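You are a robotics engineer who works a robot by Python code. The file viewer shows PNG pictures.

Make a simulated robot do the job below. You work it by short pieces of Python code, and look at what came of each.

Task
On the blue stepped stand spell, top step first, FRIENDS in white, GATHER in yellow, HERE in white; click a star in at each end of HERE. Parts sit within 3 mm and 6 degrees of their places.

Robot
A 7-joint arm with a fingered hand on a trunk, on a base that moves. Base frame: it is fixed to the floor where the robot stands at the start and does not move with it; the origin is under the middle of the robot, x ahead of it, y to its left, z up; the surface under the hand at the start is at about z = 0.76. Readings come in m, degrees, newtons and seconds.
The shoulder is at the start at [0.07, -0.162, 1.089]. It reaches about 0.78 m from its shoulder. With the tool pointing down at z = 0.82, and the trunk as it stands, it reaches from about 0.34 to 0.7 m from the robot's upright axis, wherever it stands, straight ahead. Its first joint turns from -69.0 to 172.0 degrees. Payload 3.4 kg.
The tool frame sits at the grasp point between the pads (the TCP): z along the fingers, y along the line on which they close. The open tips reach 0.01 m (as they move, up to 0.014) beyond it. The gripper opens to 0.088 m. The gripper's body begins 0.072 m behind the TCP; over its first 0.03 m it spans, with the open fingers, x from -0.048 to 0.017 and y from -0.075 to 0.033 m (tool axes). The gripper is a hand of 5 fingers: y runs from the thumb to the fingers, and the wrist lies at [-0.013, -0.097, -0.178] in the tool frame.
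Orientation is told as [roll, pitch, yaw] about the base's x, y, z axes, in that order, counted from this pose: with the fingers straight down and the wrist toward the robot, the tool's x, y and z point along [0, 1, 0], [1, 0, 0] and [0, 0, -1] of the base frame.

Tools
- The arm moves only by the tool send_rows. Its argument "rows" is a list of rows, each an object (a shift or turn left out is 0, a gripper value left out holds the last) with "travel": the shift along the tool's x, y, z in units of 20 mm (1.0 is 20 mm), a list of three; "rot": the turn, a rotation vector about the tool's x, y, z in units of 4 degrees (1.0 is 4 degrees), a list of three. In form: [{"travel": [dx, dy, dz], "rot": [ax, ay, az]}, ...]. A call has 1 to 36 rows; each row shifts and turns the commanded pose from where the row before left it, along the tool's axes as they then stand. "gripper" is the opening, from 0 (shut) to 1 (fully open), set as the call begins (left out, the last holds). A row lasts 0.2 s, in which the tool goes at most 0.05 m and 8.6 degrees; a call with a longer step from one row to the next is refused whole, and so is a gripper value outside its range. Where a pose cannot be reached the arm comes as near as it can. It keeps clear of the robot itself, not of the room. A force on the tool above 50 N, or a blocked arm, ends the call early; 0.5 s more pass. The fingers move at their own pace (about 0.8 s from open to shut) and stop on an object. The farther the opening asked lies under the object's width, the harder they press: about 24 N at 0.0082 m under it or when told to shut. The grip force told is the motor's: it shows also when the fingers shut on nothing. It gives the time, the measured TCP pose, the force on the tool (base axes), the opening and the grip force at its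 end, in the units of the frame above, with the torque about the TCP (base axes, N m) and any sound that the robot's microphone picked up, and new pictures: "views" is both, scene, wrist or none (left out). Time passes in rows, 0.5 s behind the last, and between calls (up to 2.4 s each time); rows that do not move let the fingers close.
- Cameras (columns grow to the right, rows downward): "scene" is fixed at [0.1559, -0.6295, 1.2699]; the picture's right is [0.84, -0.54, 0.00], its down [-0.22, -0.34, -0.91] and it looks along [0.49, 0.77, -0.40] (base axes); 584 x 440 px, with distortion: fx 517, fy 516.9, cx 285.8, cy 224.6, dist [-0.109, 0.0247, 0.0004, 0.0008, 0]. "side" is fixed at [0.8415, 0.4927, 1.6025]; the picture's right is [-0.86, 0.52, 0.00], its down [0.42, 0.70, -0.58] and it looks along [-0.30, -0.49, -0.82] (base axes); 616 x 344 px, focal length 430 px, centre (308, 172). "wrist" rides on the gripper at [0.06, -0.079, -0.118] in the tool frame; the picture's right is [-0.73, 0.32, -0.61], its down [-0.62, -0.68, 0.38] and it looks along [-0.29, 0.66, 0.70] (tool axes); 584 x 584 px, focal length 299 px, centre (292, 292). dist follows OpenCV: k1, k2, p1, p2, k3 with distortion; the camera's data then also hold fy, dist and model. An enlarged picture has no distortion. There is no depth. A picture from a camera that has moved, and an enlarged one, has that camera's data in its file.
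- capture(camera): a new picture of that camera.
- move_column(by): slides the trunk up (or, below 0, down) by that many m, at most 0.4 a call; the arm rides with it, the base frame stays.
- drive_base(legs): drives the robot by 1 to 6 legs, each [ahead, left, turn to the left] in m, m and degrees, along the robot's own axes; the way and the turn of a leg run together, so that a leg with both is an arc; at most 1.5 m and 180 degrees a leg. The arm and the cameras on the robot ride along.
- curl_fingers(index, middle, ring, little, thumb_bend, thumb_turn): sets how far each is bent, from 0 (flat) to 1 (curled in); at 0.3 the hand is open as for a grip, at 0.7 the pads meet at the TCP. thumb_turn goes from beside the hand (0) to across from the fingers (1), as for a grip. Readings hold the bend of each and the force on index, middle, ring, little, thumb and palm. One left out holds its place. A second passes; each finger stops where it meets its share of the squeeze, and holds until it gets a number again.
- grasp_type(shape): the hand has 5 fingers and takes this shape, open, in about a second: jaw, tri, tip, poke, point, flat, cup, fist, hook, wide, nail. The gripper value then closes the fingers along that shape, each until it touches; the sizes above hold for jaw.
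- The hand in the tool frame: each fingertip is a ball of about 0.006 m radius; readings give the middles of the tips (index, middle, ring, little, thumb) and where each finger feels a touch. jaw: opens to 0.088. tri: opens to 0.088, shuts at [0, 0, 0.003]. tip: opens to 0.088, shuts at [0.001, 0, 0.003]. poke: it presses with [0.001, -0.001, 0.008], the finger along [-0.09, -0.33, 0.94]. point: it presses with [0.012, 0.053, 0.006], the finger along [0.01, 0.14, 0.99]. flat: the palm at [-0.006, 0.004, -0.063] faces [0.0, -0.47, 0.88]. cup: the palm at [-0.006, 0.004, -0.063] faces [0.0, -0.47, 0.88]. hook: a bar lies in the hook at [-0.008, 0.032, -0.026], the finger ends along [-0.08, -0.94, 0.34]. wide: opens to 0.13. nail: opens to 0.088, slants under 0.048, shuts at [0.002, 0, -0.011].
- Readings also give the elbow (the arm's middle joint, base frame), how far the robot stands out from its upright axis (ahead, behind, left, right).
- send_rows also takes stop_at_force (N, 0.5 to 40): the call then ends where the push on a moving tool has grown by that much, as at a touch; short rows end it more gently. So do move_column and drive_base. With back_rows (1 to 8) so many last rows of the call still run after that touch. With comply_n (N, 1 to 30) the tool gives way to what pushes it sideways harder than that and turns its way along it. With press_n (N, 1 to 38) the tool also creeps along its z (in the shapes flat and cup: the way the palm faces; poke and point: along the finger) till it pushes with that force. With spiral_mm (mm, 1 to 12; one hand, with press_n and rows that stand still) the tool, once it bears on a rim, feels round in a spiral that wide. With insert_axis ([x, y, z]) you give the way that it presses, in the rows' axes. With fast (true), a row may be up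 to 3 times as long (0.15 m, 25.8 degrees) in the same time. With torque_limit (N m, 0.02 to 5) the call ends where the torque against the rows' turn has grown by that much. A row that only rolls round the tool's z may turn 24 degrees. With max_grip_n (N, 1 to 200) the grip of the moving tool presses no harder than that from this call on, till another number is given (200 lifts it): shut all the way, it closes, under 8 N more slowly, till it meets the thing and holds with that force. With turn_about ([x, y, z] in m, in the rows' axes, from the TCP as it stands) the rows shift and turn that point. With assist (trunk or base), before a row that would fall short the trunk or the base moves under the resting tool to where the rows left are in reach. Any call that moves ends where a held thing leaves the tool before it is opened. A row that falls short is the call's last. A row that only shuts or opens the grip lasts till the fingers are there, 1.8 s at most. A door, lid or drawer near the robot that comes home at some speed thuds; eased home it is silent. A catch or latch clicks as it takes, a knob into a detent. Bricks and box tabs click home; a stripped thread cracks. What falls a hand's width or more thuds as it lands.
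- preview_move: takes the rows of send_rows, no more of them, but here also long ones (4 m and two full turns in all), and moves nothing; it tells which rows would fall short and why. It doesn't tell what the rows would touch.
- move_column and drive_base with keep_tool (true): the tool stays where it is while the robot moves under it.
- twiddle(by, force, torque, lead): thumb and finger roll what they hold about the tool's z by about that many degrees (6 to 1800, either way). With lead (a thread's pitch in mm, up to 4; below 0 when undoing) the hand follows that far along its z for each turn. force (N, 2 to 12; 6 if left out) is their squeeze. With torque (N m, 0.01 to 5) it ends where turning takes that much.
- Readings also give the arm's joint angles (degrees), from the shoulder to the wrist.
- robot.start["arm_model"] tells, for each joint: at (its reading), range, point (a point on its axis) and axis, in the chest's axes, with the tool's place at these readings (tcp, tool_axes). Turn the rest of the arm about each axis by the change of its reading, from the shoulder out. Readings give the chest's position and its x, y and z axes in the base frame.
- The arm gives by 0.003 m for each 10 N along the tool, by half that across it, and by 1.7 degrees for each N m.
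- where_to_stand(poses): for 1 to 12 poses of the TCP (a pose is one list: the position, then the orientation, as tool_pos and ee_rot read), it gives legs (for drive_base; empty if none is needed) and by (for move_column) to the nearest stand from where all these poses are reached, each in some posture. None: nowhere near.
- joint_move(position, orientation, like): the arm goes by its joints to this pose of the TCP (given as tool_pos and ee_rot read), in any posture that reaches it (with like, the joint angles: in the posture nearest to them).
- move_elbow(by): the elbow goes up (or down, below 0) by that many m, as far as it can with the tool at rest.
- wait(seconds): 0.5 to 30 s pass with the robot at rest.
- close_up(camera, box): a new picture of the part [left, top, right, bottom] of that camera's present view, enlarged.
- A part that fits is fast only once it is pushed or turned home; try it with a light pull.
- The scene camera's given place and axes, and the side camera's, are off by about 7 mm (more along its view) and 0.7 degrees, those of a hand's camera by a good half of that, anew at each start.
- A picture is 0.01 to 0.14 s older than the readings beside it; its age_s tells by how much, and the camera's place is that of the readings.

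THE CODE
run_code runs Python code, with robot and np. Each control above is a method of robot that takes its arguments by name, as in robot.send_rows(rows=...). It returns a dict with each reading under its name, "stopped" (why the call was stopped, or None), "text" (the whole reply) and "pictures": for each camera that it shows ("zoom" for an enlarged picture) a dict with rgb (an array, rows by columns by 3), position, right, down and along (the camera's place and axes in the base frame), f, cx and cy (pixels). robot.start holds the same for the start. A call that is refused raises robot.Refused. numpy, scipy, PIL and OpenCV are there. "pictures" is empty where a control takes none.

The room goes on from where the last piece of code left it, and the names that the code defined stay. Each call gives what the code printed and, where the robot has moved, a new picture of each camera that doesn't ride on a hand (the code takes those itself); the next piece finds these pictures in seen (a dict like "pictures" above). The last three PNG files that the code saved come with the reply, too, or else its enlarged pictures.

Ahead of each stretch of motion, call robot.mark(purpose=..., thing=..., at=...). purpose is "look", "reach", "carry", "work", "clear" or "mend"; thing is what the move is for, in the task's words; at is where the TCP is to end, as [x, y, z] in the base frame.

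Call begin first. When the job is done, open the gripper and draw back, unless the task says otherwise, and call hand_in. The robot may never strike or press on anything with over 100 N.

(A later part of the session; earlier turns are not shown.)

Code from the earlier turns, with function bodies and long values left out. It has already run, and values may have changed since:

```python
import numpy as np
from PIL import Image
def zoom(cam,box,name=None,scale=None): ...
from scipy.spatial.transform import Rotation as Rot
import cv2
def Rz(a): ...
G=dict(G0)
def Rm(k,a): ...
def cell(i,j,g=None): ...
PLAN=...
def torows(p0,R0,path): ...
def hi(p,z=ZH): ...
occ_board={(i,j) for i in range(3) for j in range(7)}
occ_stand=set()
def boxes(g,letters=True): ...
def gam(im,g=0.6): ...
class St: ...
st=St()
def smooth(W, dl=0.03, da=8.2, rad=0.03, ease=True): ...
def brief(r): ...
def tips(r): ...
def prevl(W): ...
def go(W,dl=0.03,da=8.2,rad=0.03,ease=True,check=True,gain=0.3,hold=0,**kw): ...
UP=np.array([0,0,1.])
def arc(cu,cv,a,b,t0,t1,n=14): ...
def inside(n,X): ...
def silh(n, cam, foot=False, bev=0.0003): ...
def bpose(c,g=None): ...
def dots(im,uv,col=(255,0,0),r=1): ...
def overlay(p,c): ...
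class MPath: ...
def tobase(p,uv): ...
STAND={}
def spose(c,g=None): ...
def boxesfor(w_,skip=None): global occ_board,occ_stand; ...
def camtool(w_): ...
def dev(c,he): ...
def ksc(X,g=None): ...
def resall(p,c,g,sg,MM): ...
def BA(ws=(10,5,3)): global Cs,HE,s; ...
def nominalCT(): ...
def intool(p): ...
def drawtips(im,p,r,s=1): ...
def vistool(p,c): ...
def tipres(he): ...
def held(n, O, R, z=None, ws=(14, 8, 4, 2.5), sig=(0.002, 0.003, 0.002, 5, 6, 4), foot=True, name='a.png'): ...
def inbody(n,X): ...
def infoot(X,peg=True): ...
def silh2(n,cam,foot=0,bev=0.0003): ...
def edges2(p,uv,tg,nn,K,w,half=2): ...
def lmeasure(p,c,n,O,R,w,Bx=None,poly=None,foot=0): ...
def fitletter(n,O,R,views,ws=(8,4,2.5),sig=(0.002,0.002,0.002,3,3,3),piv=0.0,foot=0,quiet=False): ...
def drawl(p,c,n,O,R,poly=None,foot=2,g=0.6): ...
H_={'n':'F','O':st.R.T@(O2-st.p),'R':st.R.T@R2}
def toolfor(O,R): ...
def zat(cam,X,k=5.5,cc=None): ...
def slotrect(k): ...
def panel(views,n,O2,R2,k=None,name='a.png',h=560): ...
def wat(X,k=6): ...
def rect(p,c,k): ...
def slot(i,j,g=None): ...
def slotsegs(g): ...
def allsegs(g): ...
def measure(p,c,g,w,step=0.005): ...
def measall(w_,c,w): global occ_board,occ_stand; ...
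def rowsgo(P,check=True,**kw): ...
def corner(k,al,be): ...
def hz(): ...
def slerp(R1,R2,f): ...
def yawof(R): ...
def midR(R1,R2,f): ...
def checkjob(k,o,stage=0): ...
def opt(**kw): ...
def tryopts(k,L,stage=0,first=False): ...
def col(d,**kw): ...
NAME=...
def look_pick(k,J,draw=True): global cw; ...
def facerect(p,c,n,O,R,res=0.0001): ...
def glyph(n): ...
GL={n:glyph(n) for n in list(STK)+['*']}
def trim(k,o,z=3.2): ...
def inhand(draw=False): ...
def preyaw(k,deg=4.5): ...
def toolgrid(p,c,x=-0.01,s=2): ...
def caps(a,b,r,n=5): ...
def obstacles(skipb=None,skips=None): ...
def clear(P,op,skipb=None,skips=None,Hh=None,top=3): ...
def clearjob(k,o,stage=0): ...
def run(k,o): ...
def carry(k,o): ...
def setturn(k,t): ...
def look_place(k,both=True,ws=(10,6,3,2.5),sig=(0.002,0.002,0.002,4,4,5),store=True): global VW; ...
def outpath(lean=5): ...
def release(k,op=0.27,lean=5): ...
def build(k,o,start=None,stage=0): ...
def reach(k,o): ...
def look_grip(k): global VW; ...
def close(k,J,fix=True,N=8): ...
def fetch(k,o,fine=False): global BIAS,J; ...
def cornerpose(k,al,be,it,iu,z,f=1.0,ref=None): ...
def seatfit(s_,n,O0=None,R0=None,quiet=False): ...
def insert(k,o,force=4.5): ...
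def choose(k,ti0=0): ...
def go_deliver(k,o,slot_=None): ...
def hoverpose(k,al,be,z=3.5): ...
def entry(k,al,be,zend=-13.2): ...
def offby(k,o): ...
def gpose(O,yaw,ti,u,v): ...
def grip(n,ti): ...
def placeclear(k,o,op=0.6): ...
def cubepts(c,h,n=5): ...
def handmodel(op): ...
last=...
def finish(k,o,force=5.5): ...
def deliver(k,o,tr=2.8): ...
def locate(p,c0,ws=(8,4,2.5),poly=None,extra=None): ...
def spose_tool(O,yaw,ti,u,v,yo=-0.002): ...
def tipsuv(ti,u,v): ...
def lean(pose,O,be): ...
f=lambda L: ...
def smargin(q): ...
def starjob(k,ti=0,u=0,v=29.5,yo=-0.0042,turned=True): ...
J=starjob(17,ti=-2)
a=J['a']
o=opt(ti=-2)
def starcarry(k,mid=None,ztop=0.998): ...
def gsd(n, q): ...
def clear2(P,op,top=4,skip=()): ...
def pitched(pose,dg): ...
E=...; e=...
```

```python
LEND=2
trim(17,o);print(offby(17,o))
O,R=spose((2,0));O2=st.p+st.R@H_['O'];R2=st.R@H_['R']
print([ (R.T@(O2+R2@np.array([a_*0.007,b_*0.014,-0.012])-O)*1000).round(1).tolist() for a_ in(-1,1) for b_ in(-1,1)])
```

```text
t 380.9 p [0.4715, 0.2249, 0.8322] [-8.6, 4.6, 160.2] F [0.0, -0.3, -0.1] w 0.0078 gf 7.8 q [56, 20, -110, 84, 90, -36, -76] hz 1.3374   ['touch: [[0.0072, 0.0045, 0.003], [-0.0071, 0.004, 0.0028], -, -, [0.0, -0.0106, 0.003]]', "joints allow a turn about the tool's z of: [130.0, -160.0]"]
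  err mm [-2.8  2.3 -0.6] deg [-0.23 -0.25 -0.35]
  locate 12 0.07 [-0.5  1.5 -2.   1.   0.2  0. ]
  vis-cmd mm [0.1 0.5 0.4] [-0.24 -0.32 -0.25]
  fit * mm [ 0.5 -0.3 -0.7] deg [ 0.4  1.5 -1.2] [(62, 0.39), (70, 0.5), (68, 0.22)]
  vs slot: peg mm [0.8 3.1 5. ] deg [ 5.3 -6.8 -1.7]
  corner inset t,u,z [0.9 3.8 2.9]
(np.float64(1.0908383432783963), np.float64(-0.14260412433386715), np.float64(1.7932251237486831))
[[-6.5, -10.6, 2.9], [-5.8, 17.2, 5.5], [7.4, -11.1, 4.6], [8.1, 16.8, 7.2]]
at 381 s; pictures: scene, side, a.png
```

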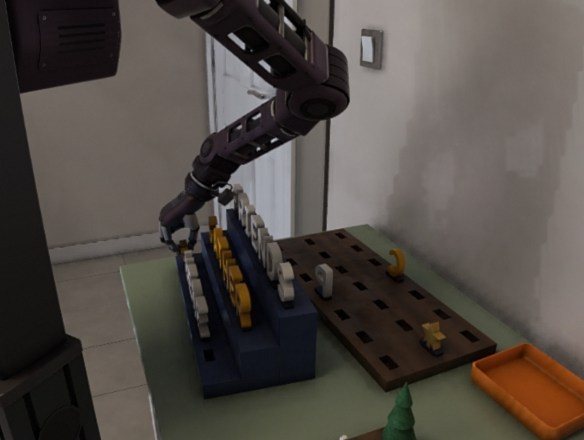

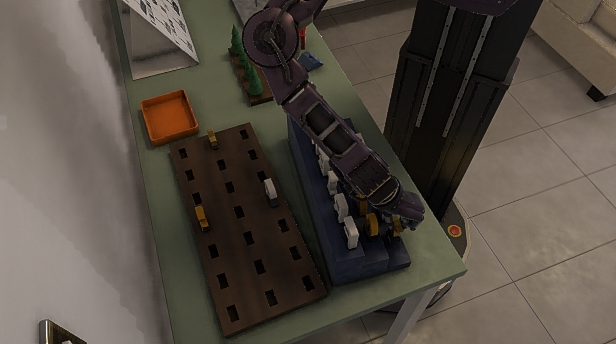

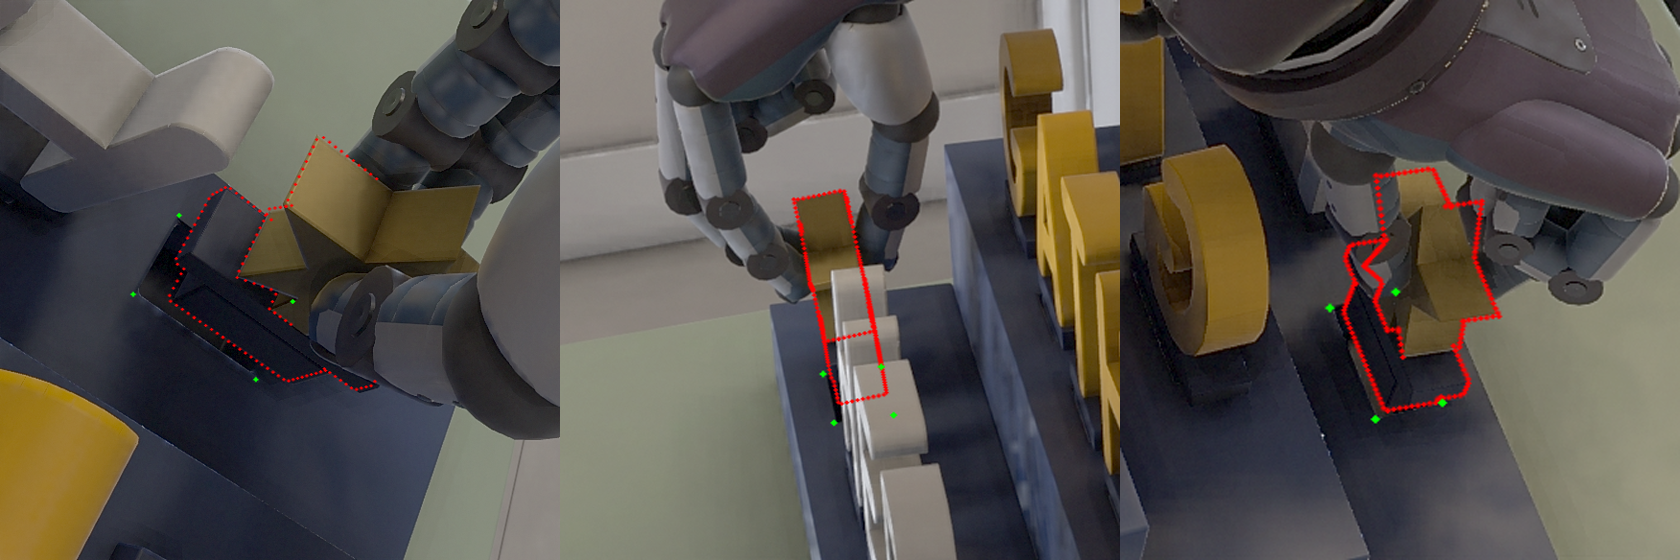

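```python
def starentry(s_,dg,zend=-13.2):
    E=entry(s_,o['al'],o['be'],zend);w=[0]*8+[0.15,0.4,0.7,0.9,1.0]
    return [pitched(e,dg*x) for e,x in zip(E,w)]
def sounds(r): return [l for l in r['text'].split('\n') if any(w in l.lower() for w in ('sound','click','heard','snap'))]
E=starentry((2,0),4);print(f(clear2(E,0)))
robot.mark(purpose='work',thing=NAME[17],at=E[-1][0].tolist())
P=smooth([(st.p,st.R),E[0]],0.003,2.5,0,False)+E[1:]
r=rowsgo(P,stop_at_force=6);tips(r);print(sounds(r))
if r['stopped']: st.p=st.p+[0.001,-0.0012,0]
def starfit(s_,O0=None,R0=None,h=480):
    O,R=spose(s_);Bx=boxes(G) if s_ not in occ_stand else None
    V,O2,R2,d,a_=seatfit(s_,'*',O0,R0);z=zoom('wrist',[165,275,335,445])
    panel(V,'*',O2,R2,s_,h=h);im=np.array(Image.open('a.png'));Image.fromarray(np.hstack([cv2.resize(gam(z['rgb']),(h,h)),im])).save('a.png');return d,a_
starfit((2,0),st.p+st.R@H_['O'],st.R@H_['R']);print(r['text'][-500:])
```

```text
6.9:palm-G(1, 0) 8.2:thumb-mid step 10.3:tip-mid step 12.0:thumb-G(1, 0)
t 384.1 p [0.4756, 0.2253, 0.8146] [-3.7, 3.8, 162.2] F [0.1, -0.9, 2.7] w 0.0078 gf 7.7 q [54, 16, -108, 75, 99, -42, -85] hz 1.3377   ['touch: [[0.0073, 0.0032, 0.0036], [-0.007, 0.0042, 0.0031], -, -, [0.0006, -0.0108, 0.0021]]', "joints allow a turn about the tool's z of: [160.0, -150.0]", 'heard: snap']
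  err mm [-2.   2.2 -1.1] deg [0.56 0.1  0.12]
  tips [[7.2, 7.3, 3.2], [-7.0, 6.9, 2.7], [0.1, -14.1, 3.5]] [4.1, 3.9, 0.0, 0.1, 8.1, 0.0]
['heard: snap']
  fit * mm [-1.5 -0.   1.3] deg [-0.9  6.2  0.9] [(16, 0.31), (63, 0.5)]
  seat * (2, 0) mm [ 0.3 -0.   0.2] deg [-0.9  0.2  0.9]
0032, 0.0036], [-0.007, 0.0042, 0.0031], -, -, [0.0006, -0.0108, 0.0021]]
joint angles: [54.9, 16.2, -108.9, 75.0, 99.4, -42.6, -85.8]
elbow: [0.5841, -0.0096, 1.1546]
joints allow a turn about the tool's z of: [160.0, -150.0]
trunk travel left (down, up): [-0.824, 0.116]
robot x, y, heading: [0.2008, 0.0271, 30.3]
stands out: [0.454, 0.261, 0.261, 0.297]
chest position: [0.2036, 0.0228, 1.3377]
chest axes: [[0.8628, 0.5055, -0.0004], [-0.5055, 0.8628, 0.0013], [0.001, -0.0009, 1.0]]
heard: snap
at 384 s; pictures: scene, side, a.png
```

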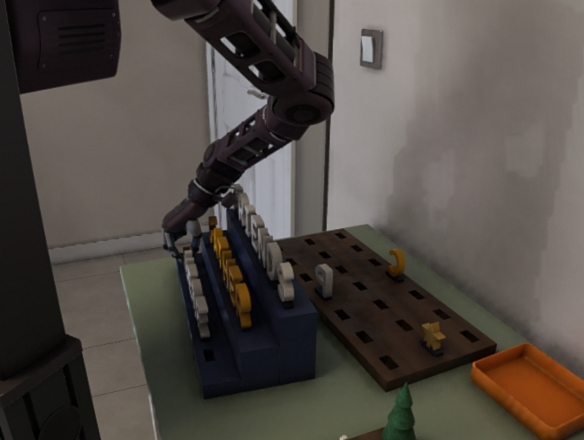

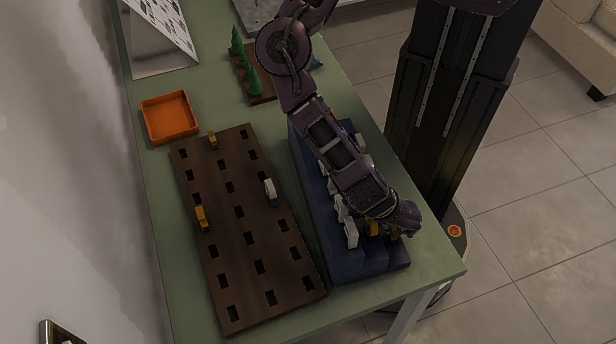

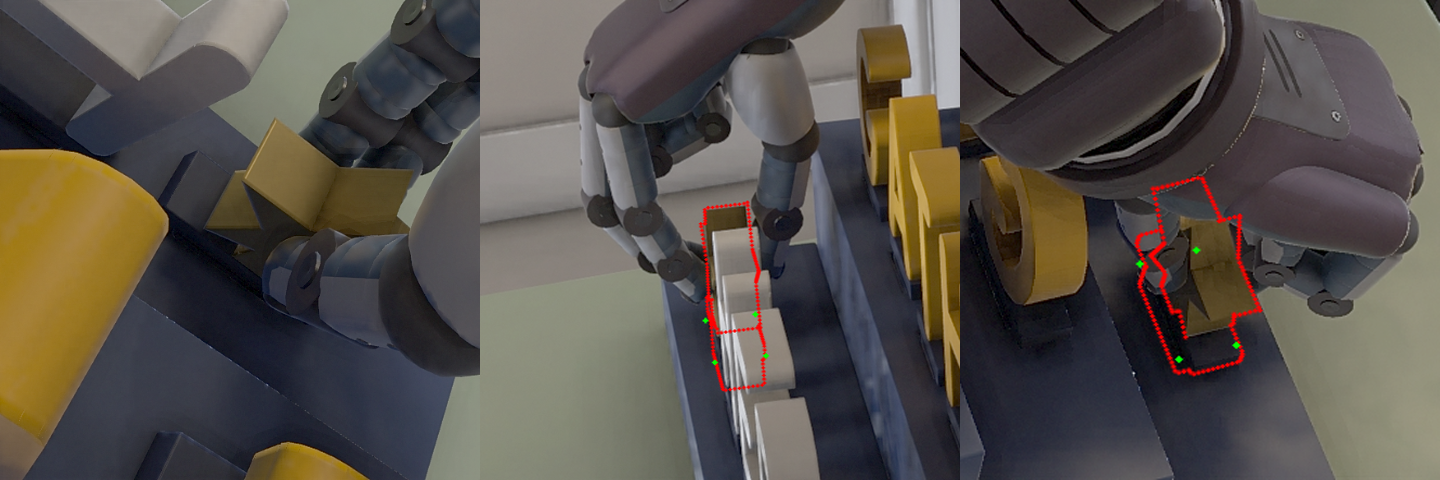

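```python
def pulltest(k,n=9,F=4.5):
    robot.mark(purpose='work',thing=NAME[k],at=(st.p+0.002*UP).tolist())
    p0=np.array(last['tool_pos']);P=[(st.p+0.0005*(i+1)*UP,st.R) for i in range(n)];P+=[P[-1]]*2
    r=robot.send_rows(rows=torows(st.p,st.R,P),stop_at_force=F);brief(r);tips(r)
    dp=np.array(r['tool_pos'])-p0;print('  rose mm',(dp*1000).round(1),sounds(r));st.p=st.p+dp
    globals()['last']=r;return r
r=pulltest(17)
starfit((2,0))
```

```text
t 385.7 p [0.4755, 0.2252, 0.8151] [-3.7, 3.8, 162.3] F [1.0, -0.1, -0.2] w 0.009 gf 7.7 q [54, 16, -108, 75, 99, -42, -85] hz 1.3377 STOP stopped in row 6: the force on the tool changed by as much as was asked; the commanded pose now lies on the row's line, as far along as the tool got ['touch: [[0.0065, 0.0032, 0.0026], [-0.0086, 0.0027, 0.0032], -, -, [0.0001, -0.0106, 0.0022]]', "joints allow a turn about the tool's z of: [160.0, -150.0]", "stopped in row 6: the force on the tool changed by as much as was asked; the commanded pose now lies on the row's line, as far along as the tool got"]
  tips [[7.2, 7.3, 3.2], [-7.9, 7.9, 3.6], [-0.1, -14.3, 2.7]] [2.7, 3.7, 0.1, 0.1, 7.2, 0.0]
  rose mm [-0.1 -0.1  0.5] []
  fit * mm [0.2 2.1 0.7] deg [ 2.2 -0.2 -3. ] [(29, 1.1), (74, 0.75)]
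  seat * (2, 0) mm [0.2 2.1 0.7] deg [ 2.2 -0.2 -3. ]
at 386 s; pictures: scene, side, a.png
```

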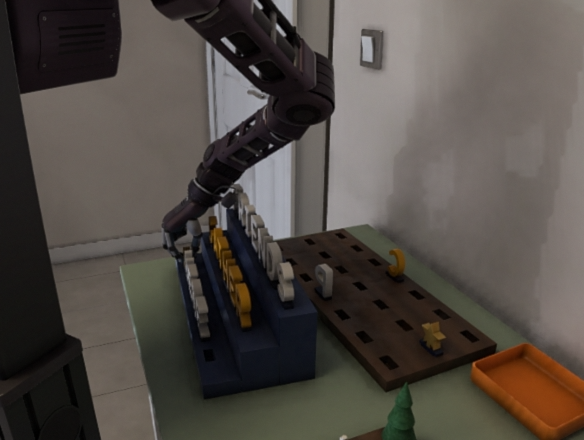

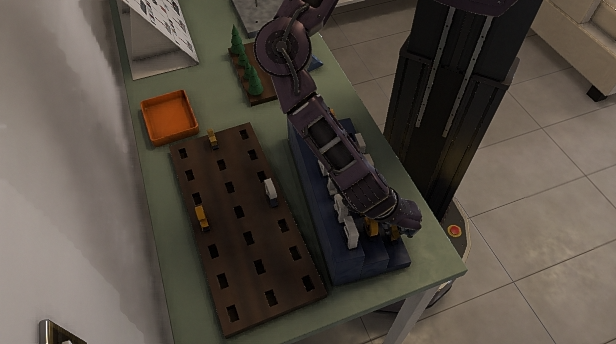

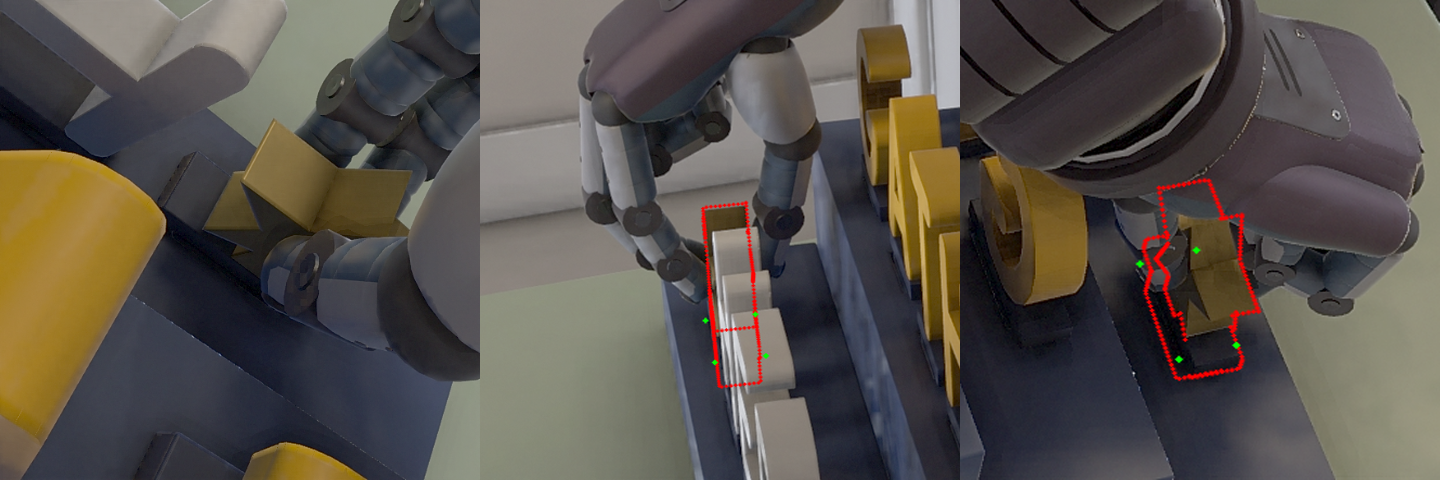

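```python
z0=zat('side',slot(2,0)+0.03*UP,7)['rgb'].astype(float)
r=pulltest(17,n=8,F=3.0)
z1=zat('side',slot(2,0)+0.03*UP,7)['rgb'].astype(float)
Image.fromarray(np.hstack([gam(z0.astype(np.uint8)),gam(z1.astype(np.uint8))])).resize((1600,int(1600*z0.shape[0]/2/z0.shape[1]))).save('a.png')
```

```text
t 387.0 p [0.4754, 0.2254, 0.815] [-3.6, 3.9, 162.3] F [2.0, -1.4, -0.8] w 0.009 gf 8.1 q [54, 16, -108, 75, 99, -42, -85] hz 1.3358 STOP stopped in row 4: the force on the tool changed by as much as was asked; the commanded pose now lies on the row's line, as far along as the tool got ['touch: [[0.0072, 0.0038, 0.0028], [-0.0082, 0.0033, 0.0034], -, -, [-0.0003, -0.0097, 0.0019]]', "joints allow a turn about the tool's z of: [160.0, -150.0]", "stopped in row 4: the force on the tool changed by as much as was asked; the commanded pose now lies on the row's line, as far along as the tool got"]
  tips [[7.2, 7.3, 3.2], [-8.5, 7.9, 2.8], [-0.1, -14.3, 2.7]] [2.4, 3.3, 0.0, 0.1, 8.2, 0.1]
  rose mm [-0.1  0.2 -0.1] []
at 387 s; pictures: scene, side, a.png
```

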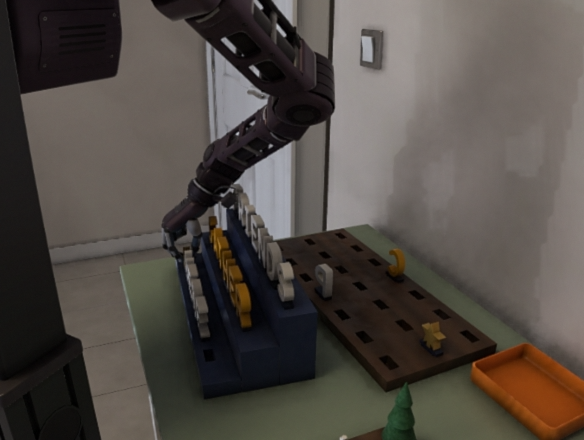

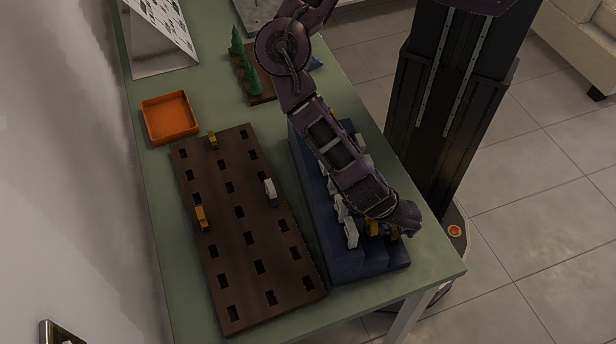

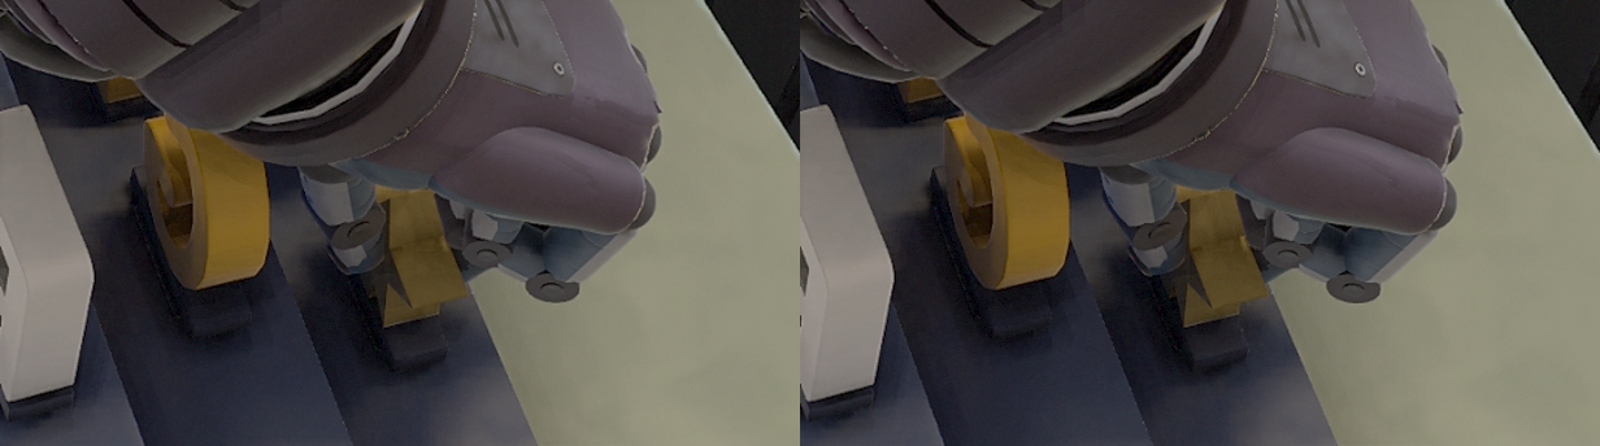

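```python
occ_stand.add((2,0));STAND[(2,0)]='*'
release(17,op=0.31,lean=3);print(sounds(last))
d,a_=starfit((2,0))
for ti in (-3,-8):
  J=starjob(18,ti=ti,u=(0 if ti>-5 else 1.5),v=(29.8 if ti>-5 else 29));sv=dict(H_);H_.update(J['H']);a=J['a']
  E=starentry((2,5),4);b=toolfor(*cornerpose((2,5),5,-8,1.4,1.6,7))
  print(ti,'entry',f(clear2(E,0)),'| open',f(clear2([E[-1]],0.7,3)))
  for d1,d2 in ((-0.05,0),(-0.08,0),(-0.05,0.1),(-0.08,0.1),(-0.08,0.15),(-0.1,0.15)):
    over=(hi(a[0],a[0][2]+0.04-d1),a[1])
    Wr=[(hi(st.p,0.975),st.R),(hi(a[0]*0.75+st.p*0.25,0.975),a[1]),over]
    Wc=[(hi(a[0],0.998),a[1]),(hi(b[0],0.998),b[1]),b]
    sh=lambda W,d:[(p-d*UP,R) for p,R in W]
    print('  ',d1,d2,prevl(Wr+sh([a],d1)+sh(Wc+E[-1:]+[(hi(E[-1][0],0.965),E[-1][1])],d1+d2))[:130])
  H_.update(sv)
```

```text
t 390.1 p [0.478, 0.2242, 0.9574] [-3.8, 6.7, 162.2] F [-0.1, 0.1, -1.0] w 0.0287 gf 0.0 q [73, 23, -108, 104, 93, -48, -59] hz 1.336   ["joints allow a turn about the tool's z of: [90.0, -150.0]"]
  err mm [ 0.6  1.  -0.6] deg [0.61 0.18 0.16]
[]
  fit * mm [ 0.   0.  -0.1] deg [-0.1  0.3 -0. ] [(41, 0.14), (115, 0.45)]
  seat * (2, 0) mm [ 0.   0.  -0.1] deg [-0.1  0.3 -0. ]
-3 entry 10.2:ring-E(2, 4) 11.5:palm-R(1, 5) 11.7:thumb-mid step 13.4:tip-mid step | open 6.4:thumb-mid step 7.9:tip-mid step 10.2:ring-E(2, 4)
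   -0.05 0 would fall short: row 5, 6, 7, 9 (row 5: joint 3, 6 at its end (1 is at the shoulder); short by 0.055 m and 0.0 degrees; the last 
   -0.08 0 would fall short: row 5, 6, 7, 9 (row 5: joint 3, 6 at its end (1 is at the shoulder); short by 0.084 m and 0.0 degrees; the last 
   -0.05 0.1 would fall short: row 6 (row 6: joint 4 at its end (1 is at the shoulder); short by 0.013 m and 1.0 degrees; another posture of th
   -0.08 0.1 would fall short: row 6 (row 6: joint 4 at its end (1 is at the shoulder); short by 0.051 m and 2.0 degrees; another posture of th
   -0.08 0.15 every row is in reach
   -0.1 0.15 would fall short: row 6 (row 6: joint 4 at its end (1 is at the shoulder); short by 0.012 m and 1.0 degrees; another posture of th
-8 entry 11.0:palm-R(1, 5) 11.3:thumb-mid step 12.6:ring-E(2, 4) 13.4:tip-mid step | open 6.3:thumb-mid step 7.8:tip-mid step 11.0:palm-R(1, 5)
   -0.05 0 would fall short: row 4, 5, 6, 7, 9 (row 4: joint 6, 7 at its end (1 is at the shoulder); short by 0.011 m and 0.0 degrees; the la
   -0.08 0 would fall short: row 5, 6, 7, 9 (row 5: joint 3, 6 at its end (1 is at the shoulder); short by 0.084 m and 0.0 degrees; the last 
   -0.05 0.1 would fall short: row 4, 6 (row 4: joint 6, 7 at its end (1 is at the shoulder); short by 0.011 m and 0.0 degrees; another posture
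   -0.08 0.1 would fall short: row 6 (row 6: joint 4 at its end (1 is at the shoulder); short by 0.051 m and 2.0 degrees; another posture of th
   -0.08 0.15 every row is in reach
   -0.1 0.15 would fall short: row 6 (row 6: joint 4 at its end (1 is at the shoulder); short by 0.012 m and 1.0 degrees; another posture of th
at 390 s; pictures: scene, side, a.png
```

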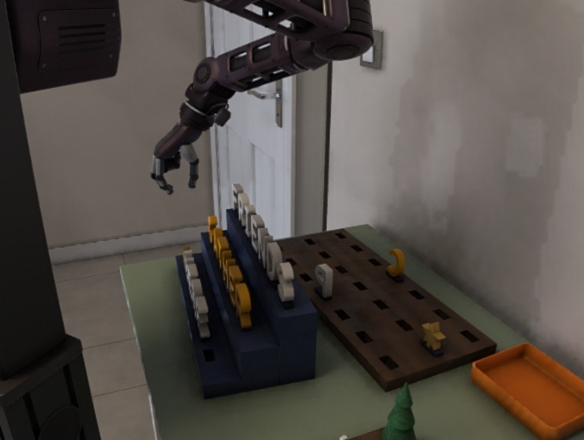

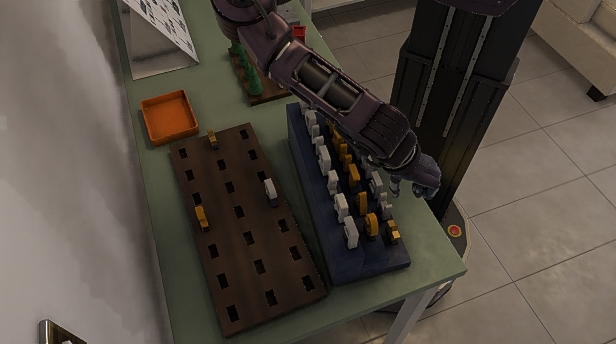

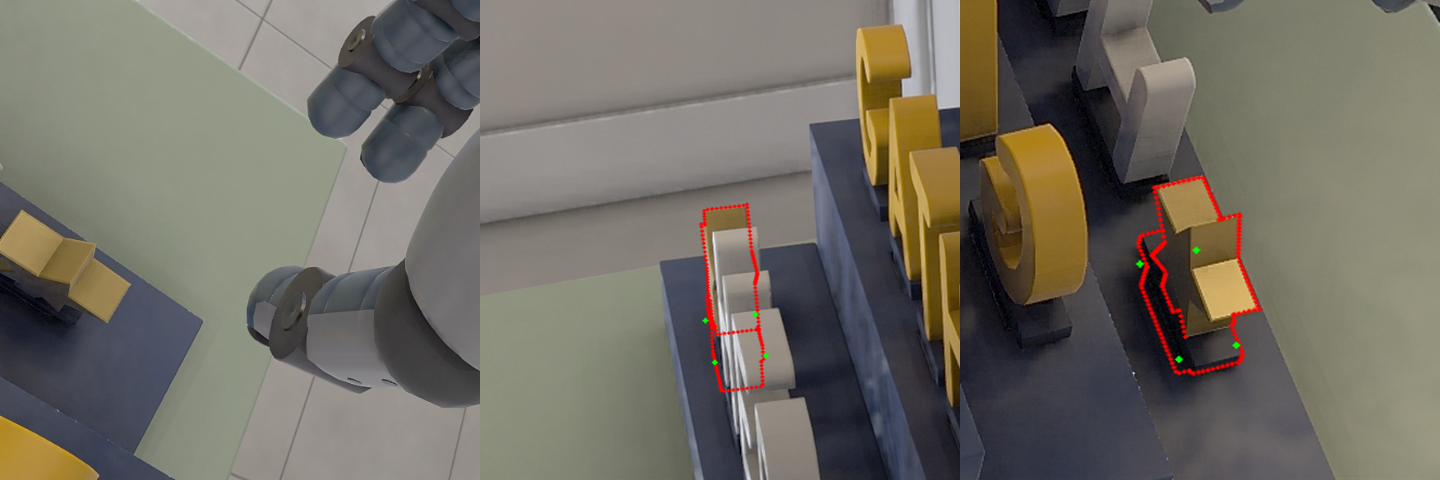

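```python
J=starjob(18,ti=-4,u=0.3,v=30.0);a=J['a'];o=opt(ti=-4);d1,d2=-0.09,0.18
sv=dict(H_);H_.update(J['H']);E=starentry((2,5),4);b=toolfor(*cornerpose((2,5),5,-8,1.4,1.6,7));H_.update(sv)
over=(hi(a[0],a[0][2]+0.04-d1),a[1])
Wr=[(hi(st.p*0.95+a[0]*0.05,0.973),st.R),(hi(a[0]*0.6+st.p*0.4,0.975),a[1]),over]
Wc=[(hi(a[0],a[0][2]+0.025+d2),a[1]),(hi(b[0],0.998),b[1]),b];sh=lambda W,d:[(p-d*UP,R) for p,R in W]
tx=prevl(Wr+sh([a],d1)+sh(Wc+E[-1:]+[(hi(E[-1][0],0.965),E[-1][1])],d1+d2));print(tx[:200])
cl=clear(smooth([(st.p,st.R)]+Wr+[a],0.008,2.2,0.02),1.3,(1,6),top=3);print(f(cl))
if tx.startswith('every') and cl[0][0]>12:
    robot.mark(purpose='reach',thing=NAME[18],at=a[0].tolist())
    go(Wr,rad=0.02,gain=0.4,gripper=0.45);col(d1);e=look_pick(18,J)
```

```text
every row is in reach
24.0:tip-board 27.3:tip-s(0, 3) 28.6:tip-s(0, 4)
t 394.2 p [0.6934, -0.2054, 0.9417] [-4.6, -0.3, 171.7] F [-0.1, 0.8, 0.4] w 0.04 gf 0.1 q [73, 69, -118, 64, 126, -81, -162] hz 1.3375   ["joints allow a turn about the tool's z of: [80.0, -20.0]"]
  err mm [-0.5  1.4 -0.6] deg [0.64 0.21 0.13]
t 395.9 p [0.6926, -0.2058, 0.8514] [-4.6, -0.2, 171.7] F [0.2, 0.1, 0.2] w 0.04 gf 0.0 q [74, 69, -119, 63, 127, -80, -162] hz 1.2489   
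  err mm [-1.1  0.4 -0.7] deg [0.37 0.03 0.08]
  locate 175 0.17 [ 1.3  0.6 -0.5 -0.3  2.  -1. ]
  vis-cmd mm [ 1.9  0.4 -0.7] [ 0.15  0.15 -0.04]
  off grasp (t,left,up) mm [ 1.   1.3 38.7]
at 396 s; pictures: scene, side, a.png
```

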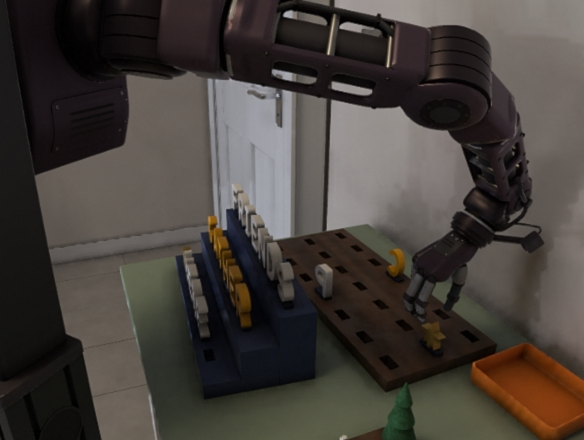

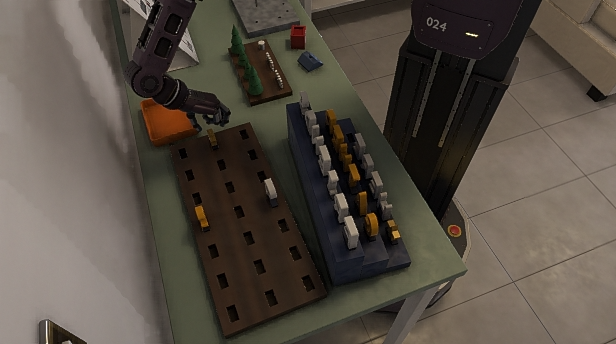

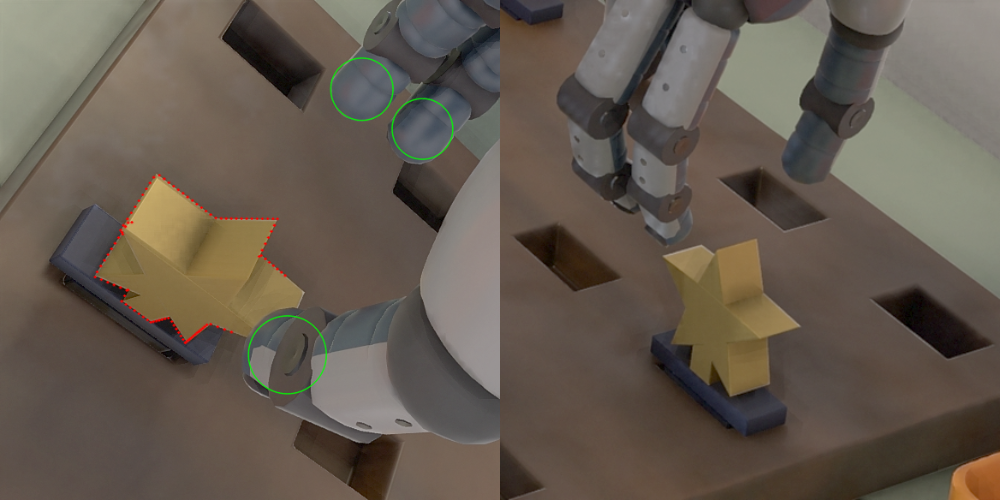

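```python
print(last['elbow'],(Rz(G['byaw']).T@(np.array(last['elbow'])-cell(1,3))).round(3))
col(-0.0385)
e=look_pick(18,J)
if abs(e).max()<3.0:
    close(18,J,fix=False)
    if last['finger forces'][4]<6:
        r=robot.wait(seconds=0.5);brief(r);tips(r);look_grip(18)
    Ob,Rb=bpose((1,6));O2=st.p+st.R@H_['O'];R2=st.R@H_['R']
    print('star vs board',(Rb.T@(O2-Ob)*1000).round(1),Rot.from_matrix(Rb.T@R2).as_rotvec(degrees=True).round(1));print(np.round(H_['R'],3),H_['O']*1000)
    print('entry',f(clear2(starentry((2,5),4),0)))
```

```text
[0.5905, -0.2587, 1.2013] [-0.099 -0.276  0.422]
t 397.0 p [0.6928, -0.2059, 0.8135] [-4.6, -0.2, 171.7] F [-0.2, 0.2, -0.2] w 0.04 gf 0.0 q [76, 69, -121, 64, 127, -80, -162] hz 1.2079   
  err mm [-2.3 -0.3  1. ] deg [ 0.04 -0.13  0.08]
  locate 117 0.18 [ 0.7  1.5  0.  -1.2 -1.7  1.1]
  vis-cmd mm [1.3 0.1 0.2] [-0.26 -0.04 -0.06]
  off grasp (t,left,up) mm [1.2 1.3 0.8]
t 399.8 p [0.693, -0.2047, 0.8135] [-4.6, -0.2, 171.7] F [1.0, 0.1, 0.3] w 0.0101 gf 8.2 q [75, 69, -121, 64, 128, -80, -162] hz 1.208   ['mean force: [0.08, 0.06, 0.11]', 'touch: [[0.007, 0.0067, 0.0028], [-0.0073, 0.0069, 0.0036], -, -, [0.0005, -0.0067, 0.0023]]', "joints allow a turn about the tool's z of: [80.0, -20.0]"]
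  err mm [-2.3  0.9  0.3] deg [ 0.28 -0.03  0.09]
  tips [[7.9, 10.9, 3.0], [-7.7, 11.6, 2.8], [-0.3, -11.5, 1.8]] [3.5, 3.7, 0.1, 0.0, 7.2, 0.1]
  locate 117 0.15 [ 1.4  1.6 -0.6 -0.9 -1.5  1.9]
  vis-cmd mm [-0.   0.1 -0.7]
  fit * mm [-1.3 -0.4  0.9] deg [-0.9 -1.3  0.3] [(78, 0.67), (126, 0.49), (67, 0.33)]
  tips on letter (u,v) [[6.2, 29.7], [-9.3, 31.3], [-1.8, 29.6]]
star vs board [-1.3 -0.4  0.8] [-0.9 -4.9  0.3]
[[-0.012 -0.996 -0.091]
 [-0.996  0.004  0.089]
 [-0.088  0.091 -0.992]] [ 4.3103 -1.8267 32.0875]
entry 1.3:palm-R(1, 5) 4.3:thumb-mid step 6.8:ring-E(2, 4) 7.1:thumb-R(1, 5)
at 400 s; pictures: scene, side, a.png
```

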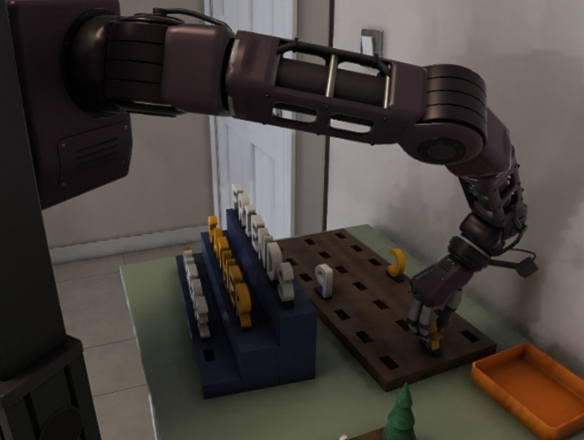

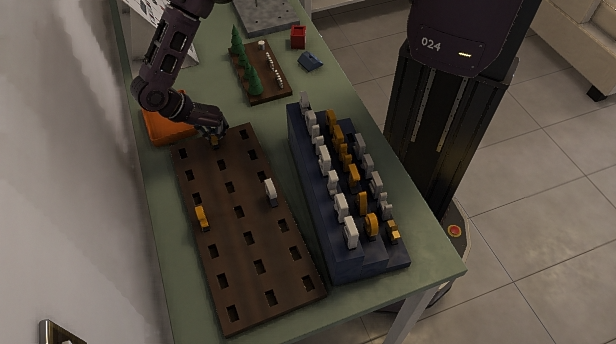

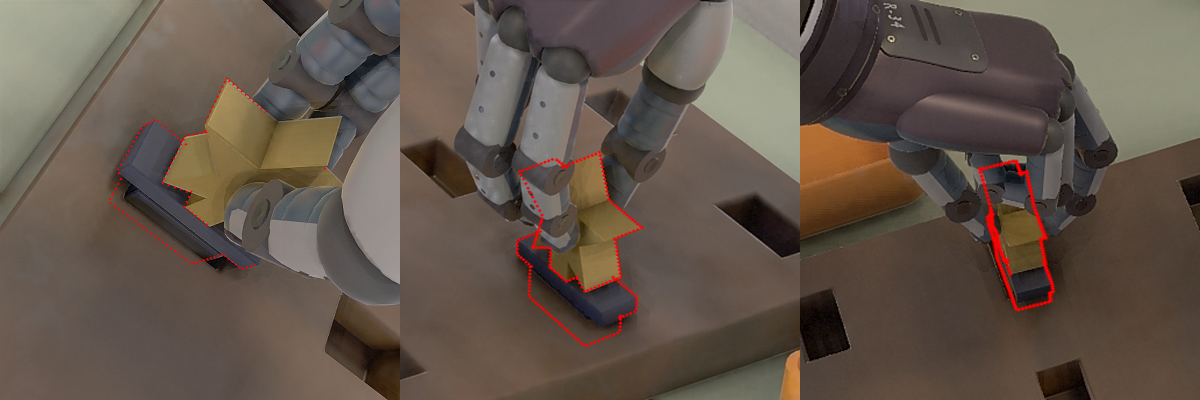

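```python
e_=toolfor(*spose((2,5)));robot.mark(purpose='carry',thing=NAME[18],at=e_[0].tolist())
r=col(0.215);tips(r);occ_board.discard((1,6))
assert r['finger forces'][4]>4
inhand()
print(np.round(H_['R'],3),H_['O']*1000)
b=toolfor(*cornerpose((2,5),5,-8,1.4,1.6,7.5))
W=[(hi(b[0]*0.85+st.p*0.15,0.998),b[1]),(hi(b[0],0.93),b[1]),b]
cl=clear(smooth([(st.p,st.R)]+W,0.008,2.2,0.025)[:-2],0,None,None,H_,top=4);print(f(cl))
tx=prevl(W+starentry((2,5),6)[-1:]);print(tx)
if tx.startswith('every') and cl[0][0]>7:
    r=go(W,rad=0.025,hold=1,gain=0);tips(r)
    look_place((2,5),ws=(14,8,4,2.5));corner((2,5),5,-8);print(offby(18,o))
    for dg in (4,6,8): print(dg,f(clear2(starentry((2,5),dg),0)))
```

```text
t 403.2 p [0.6936, -0.206, 1.0265] [-4.5, -0.2, 171.7] F [0.2, 0.1, 0.8] w 0.0101 gf 8.4 q [76, 69, -122, 64, 127, -80, -162] hz 1.4204   ['touch: [[0.0076, 0.0065, 0.0033], [-0.0079, 0.0056, 0.0019], -, -, [0.0001, -0.0066, 0.0028]]']
  err mm [-1.6 -0.4 -1. ] deg [ 0.17 -0.03  0.09]
  tips [[7.9, 10.9, 3.0], [-8.0, 10.2, 2.8], [1.2, -10.9, 1.6]] [3.5, 3.6, 0.0, 0.0, 7.0, 0.0]
  fit * mm [ 0.5 -0.4 -0. ] deg [ 1.1  0.6 -1.5] [(81, 0.4)]
[[ 0.015 -0.997 -0.072]
 [-0.997 -0.02   0.078]
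 [-0.079  0.071 -0.994]] [ 3.643  -1.6944 32.1529]
13.5:thumb-s(1, 5) 15.0:letter-s(2, 4) 19.1:letter-low step 21.9:letter-s(0, 6)
every row is in reach
t 407.2 p [0.3977, -0.045, 0.8369] [-8.9, 3.7, 164.4] F [0.3, -0.4, 0.1] w 0.011 gf 8.5 q [39, 47, -124, 96, 75, -14, -91] hz 1.4245   ['touch: [[0.0075, 0.0058, 0.0027], [-0.0066, 0.0063, 0.0018], -, -, [0.0002, -0.0074, 0.0014]]', "joints allow a turn about the tool's z of: [230.0, -120.0]"]
  err mm [ 0.5 -0.4 -1.3] deg [-0.12 -0.06 -0.05]
  tips [[6.8, 10.2, 2.3], [-7.1, 9.6, 3.0], [-0.2, -11.1, 2.0]] [3.4, 3.6, 0.0, 0.1, 7.0, 0.1]
  locate 61 0.2 [-0.4  0.9 -1.4  2.6  0.2  1.8]
  vis-cmd mm [ 2.7 -1.4 -1.9] [-0.24  0.23 -0.05]
  fit * mm [ 0.6 -0.2  0.5] deg [0.  0.5 0.2] [(74, 1.23), (185, 0.24), (70, 0.33)]
  vs slot: peg mm [3.7 0.  8.3] deg [ 4.7 -7.4 -0.1]
  corner inset t,u,z [4.2 0.5 6.3]
(np.float64(3.1439744821608735), np.float64(3.1046783943640133), np.float64(0.7267532160783763))
4 2.4:palm-R(1, 5) 5.1:thumb-mid step 6.7:ring-E(2, 4) 7.9:tip-mid step
6 5.1:palm-R(1, 5) 6.1:thumb-mid step 7.2:ring-E(2, 4) 8.2:tip-mid step
8 7.1:thumb-mid step 7.6:ring-E(2, 4) 8.0:palm-R(1, 5) 8.6:tip-mid step
at 407 s; pictures: scene, side, a.png
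```

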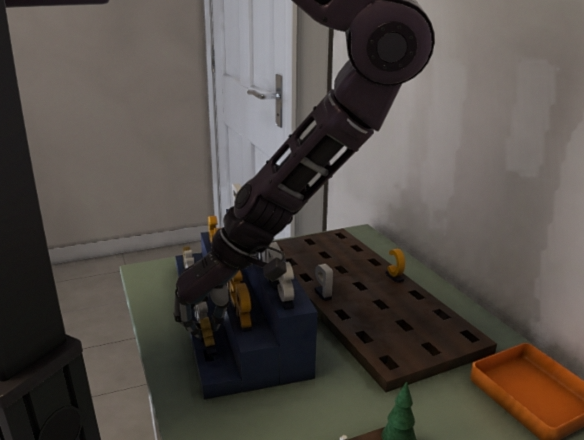

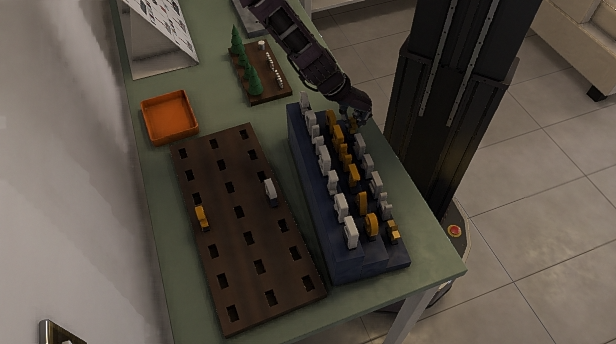

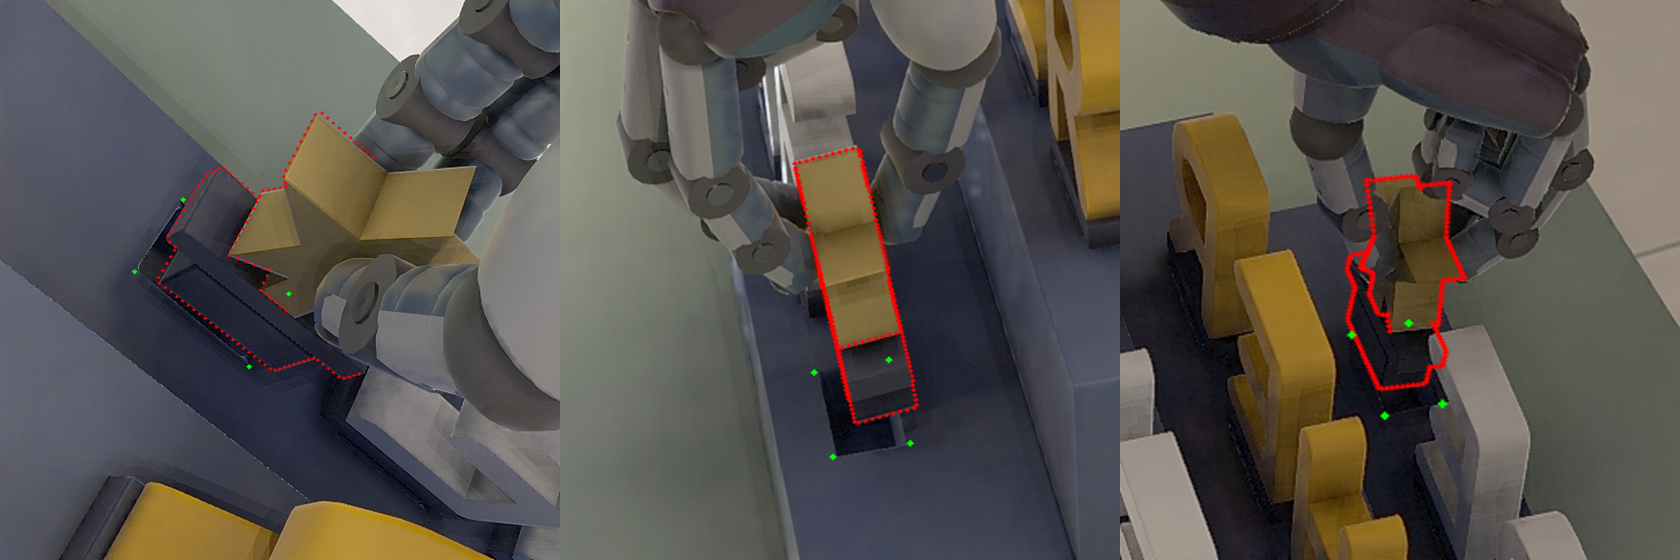

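```python
trim(18,o);d,z,a_=offby(18,o);print(d,z,a_);Image.open('a.png').resize((1260,420)).save('b.png')
E=starentry((2,5),6);cl=clear2(E,0);print(f(cl))
if d<2.5 and abs(z)<2 and cl[0][0]>3:
    robot.mark(purpose='work',thing=NAME[18],at=E[-1][0].tolist())
    P=smooth([(st.p,st.R),E[0]],0.003,2.5,0,False)+E[1:]
    r=rowsgo(P,stop_at_force=6);tips(r);print(sounds(r))
    if r['stopped']: st.p=st.p+[0.001,-0.0012,0]
    starfit((2,5),st.p+st.R@H_['O'],st.R@H_['R'])
```

```text
t 407.8 p [0.3967, -0.0424, 0.8346] [-9.2, 4.3, 164.4] F [0.3, -1.2, -1.0] w 0.011 gf 8.0 q [37, 47, -123, 96, 71, -14, -88] hz 1.4245   ['touch: [[0.0068, 0.0064, 0.0035], [-0.0064, 0.0059, 0.0024], -, -, [-0.0002, -0.0069, 0.0019]]', "joints allow a turn about the tool's z of: [230.0, -120.0]"]
  err mm [-1.4  0.7  1.3] deg [ 0.13 -0.28  0.25]
  locate 48 0.1 [ 0.6  2.  -1.1  0.7 -0.1  0.6]
  vis-cmd mm [-0.5 -1.2  0.6] [ 0.01 -0.08  0.09]
  fit * mm [-0.4  0.6 -0.8] deg [-0.5  0.1  0.4] [(74, 0.83), (186, 0.21), (69, 0.47)]
  vs slot: peg mm [1.2 1.3 5.1] deg [ 4.5 -8.   0.1]
  corner inset t,u,z [1.8 1.8 3. ]
1.2396676104435038 -0.09086365925992101 0.6646168396424234
5.8:palm-R(1, 5) 6.1:thumb-mid step 7.7:ring-E(2, 4) 7.9:tip-mid step
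t 411.1 p [0.3992, -0.0409, 0.8164] [-4.7, 4.3, 164.0] F [0.7, -3.1, -0.3] w 0.0117 gf 8.0 q [36, 44, -121, 90, 79, -18, -92] hz 1.4241   ['touch: [[0.0076, 0.006, 0.0031], [-0.0065, 0.0056, 0.0015], -, -, [0.0003, -0.0082, 0.0023]]', "joints allow a turn about the tool's z of: [130.0, -120.0]", 'heard: snap']
  err mm [-2.3  2.3  0.5] deg [ 0.13 -0.21 -0.12]
  tips [[6.8, 10.2, 2.3], [-6.9, 9.9, 2.4], [1.1, -11.5, 1.7]] [3.2, 3.2, 0.0, 0.0, 7.9, 0.1]
['heard: snap']
  fit * mm [-2.4  0.4  2.2] deg [ 1.6  6.6 -0.9] [(111, 0.38), (51, 0.56)]
  seat * (2, 5) mm [0.3 0.4 0.8] deg [ 1.6 -1.4 -0.8]
at 411 s; pictures: scene, side, b.png, a.png
```

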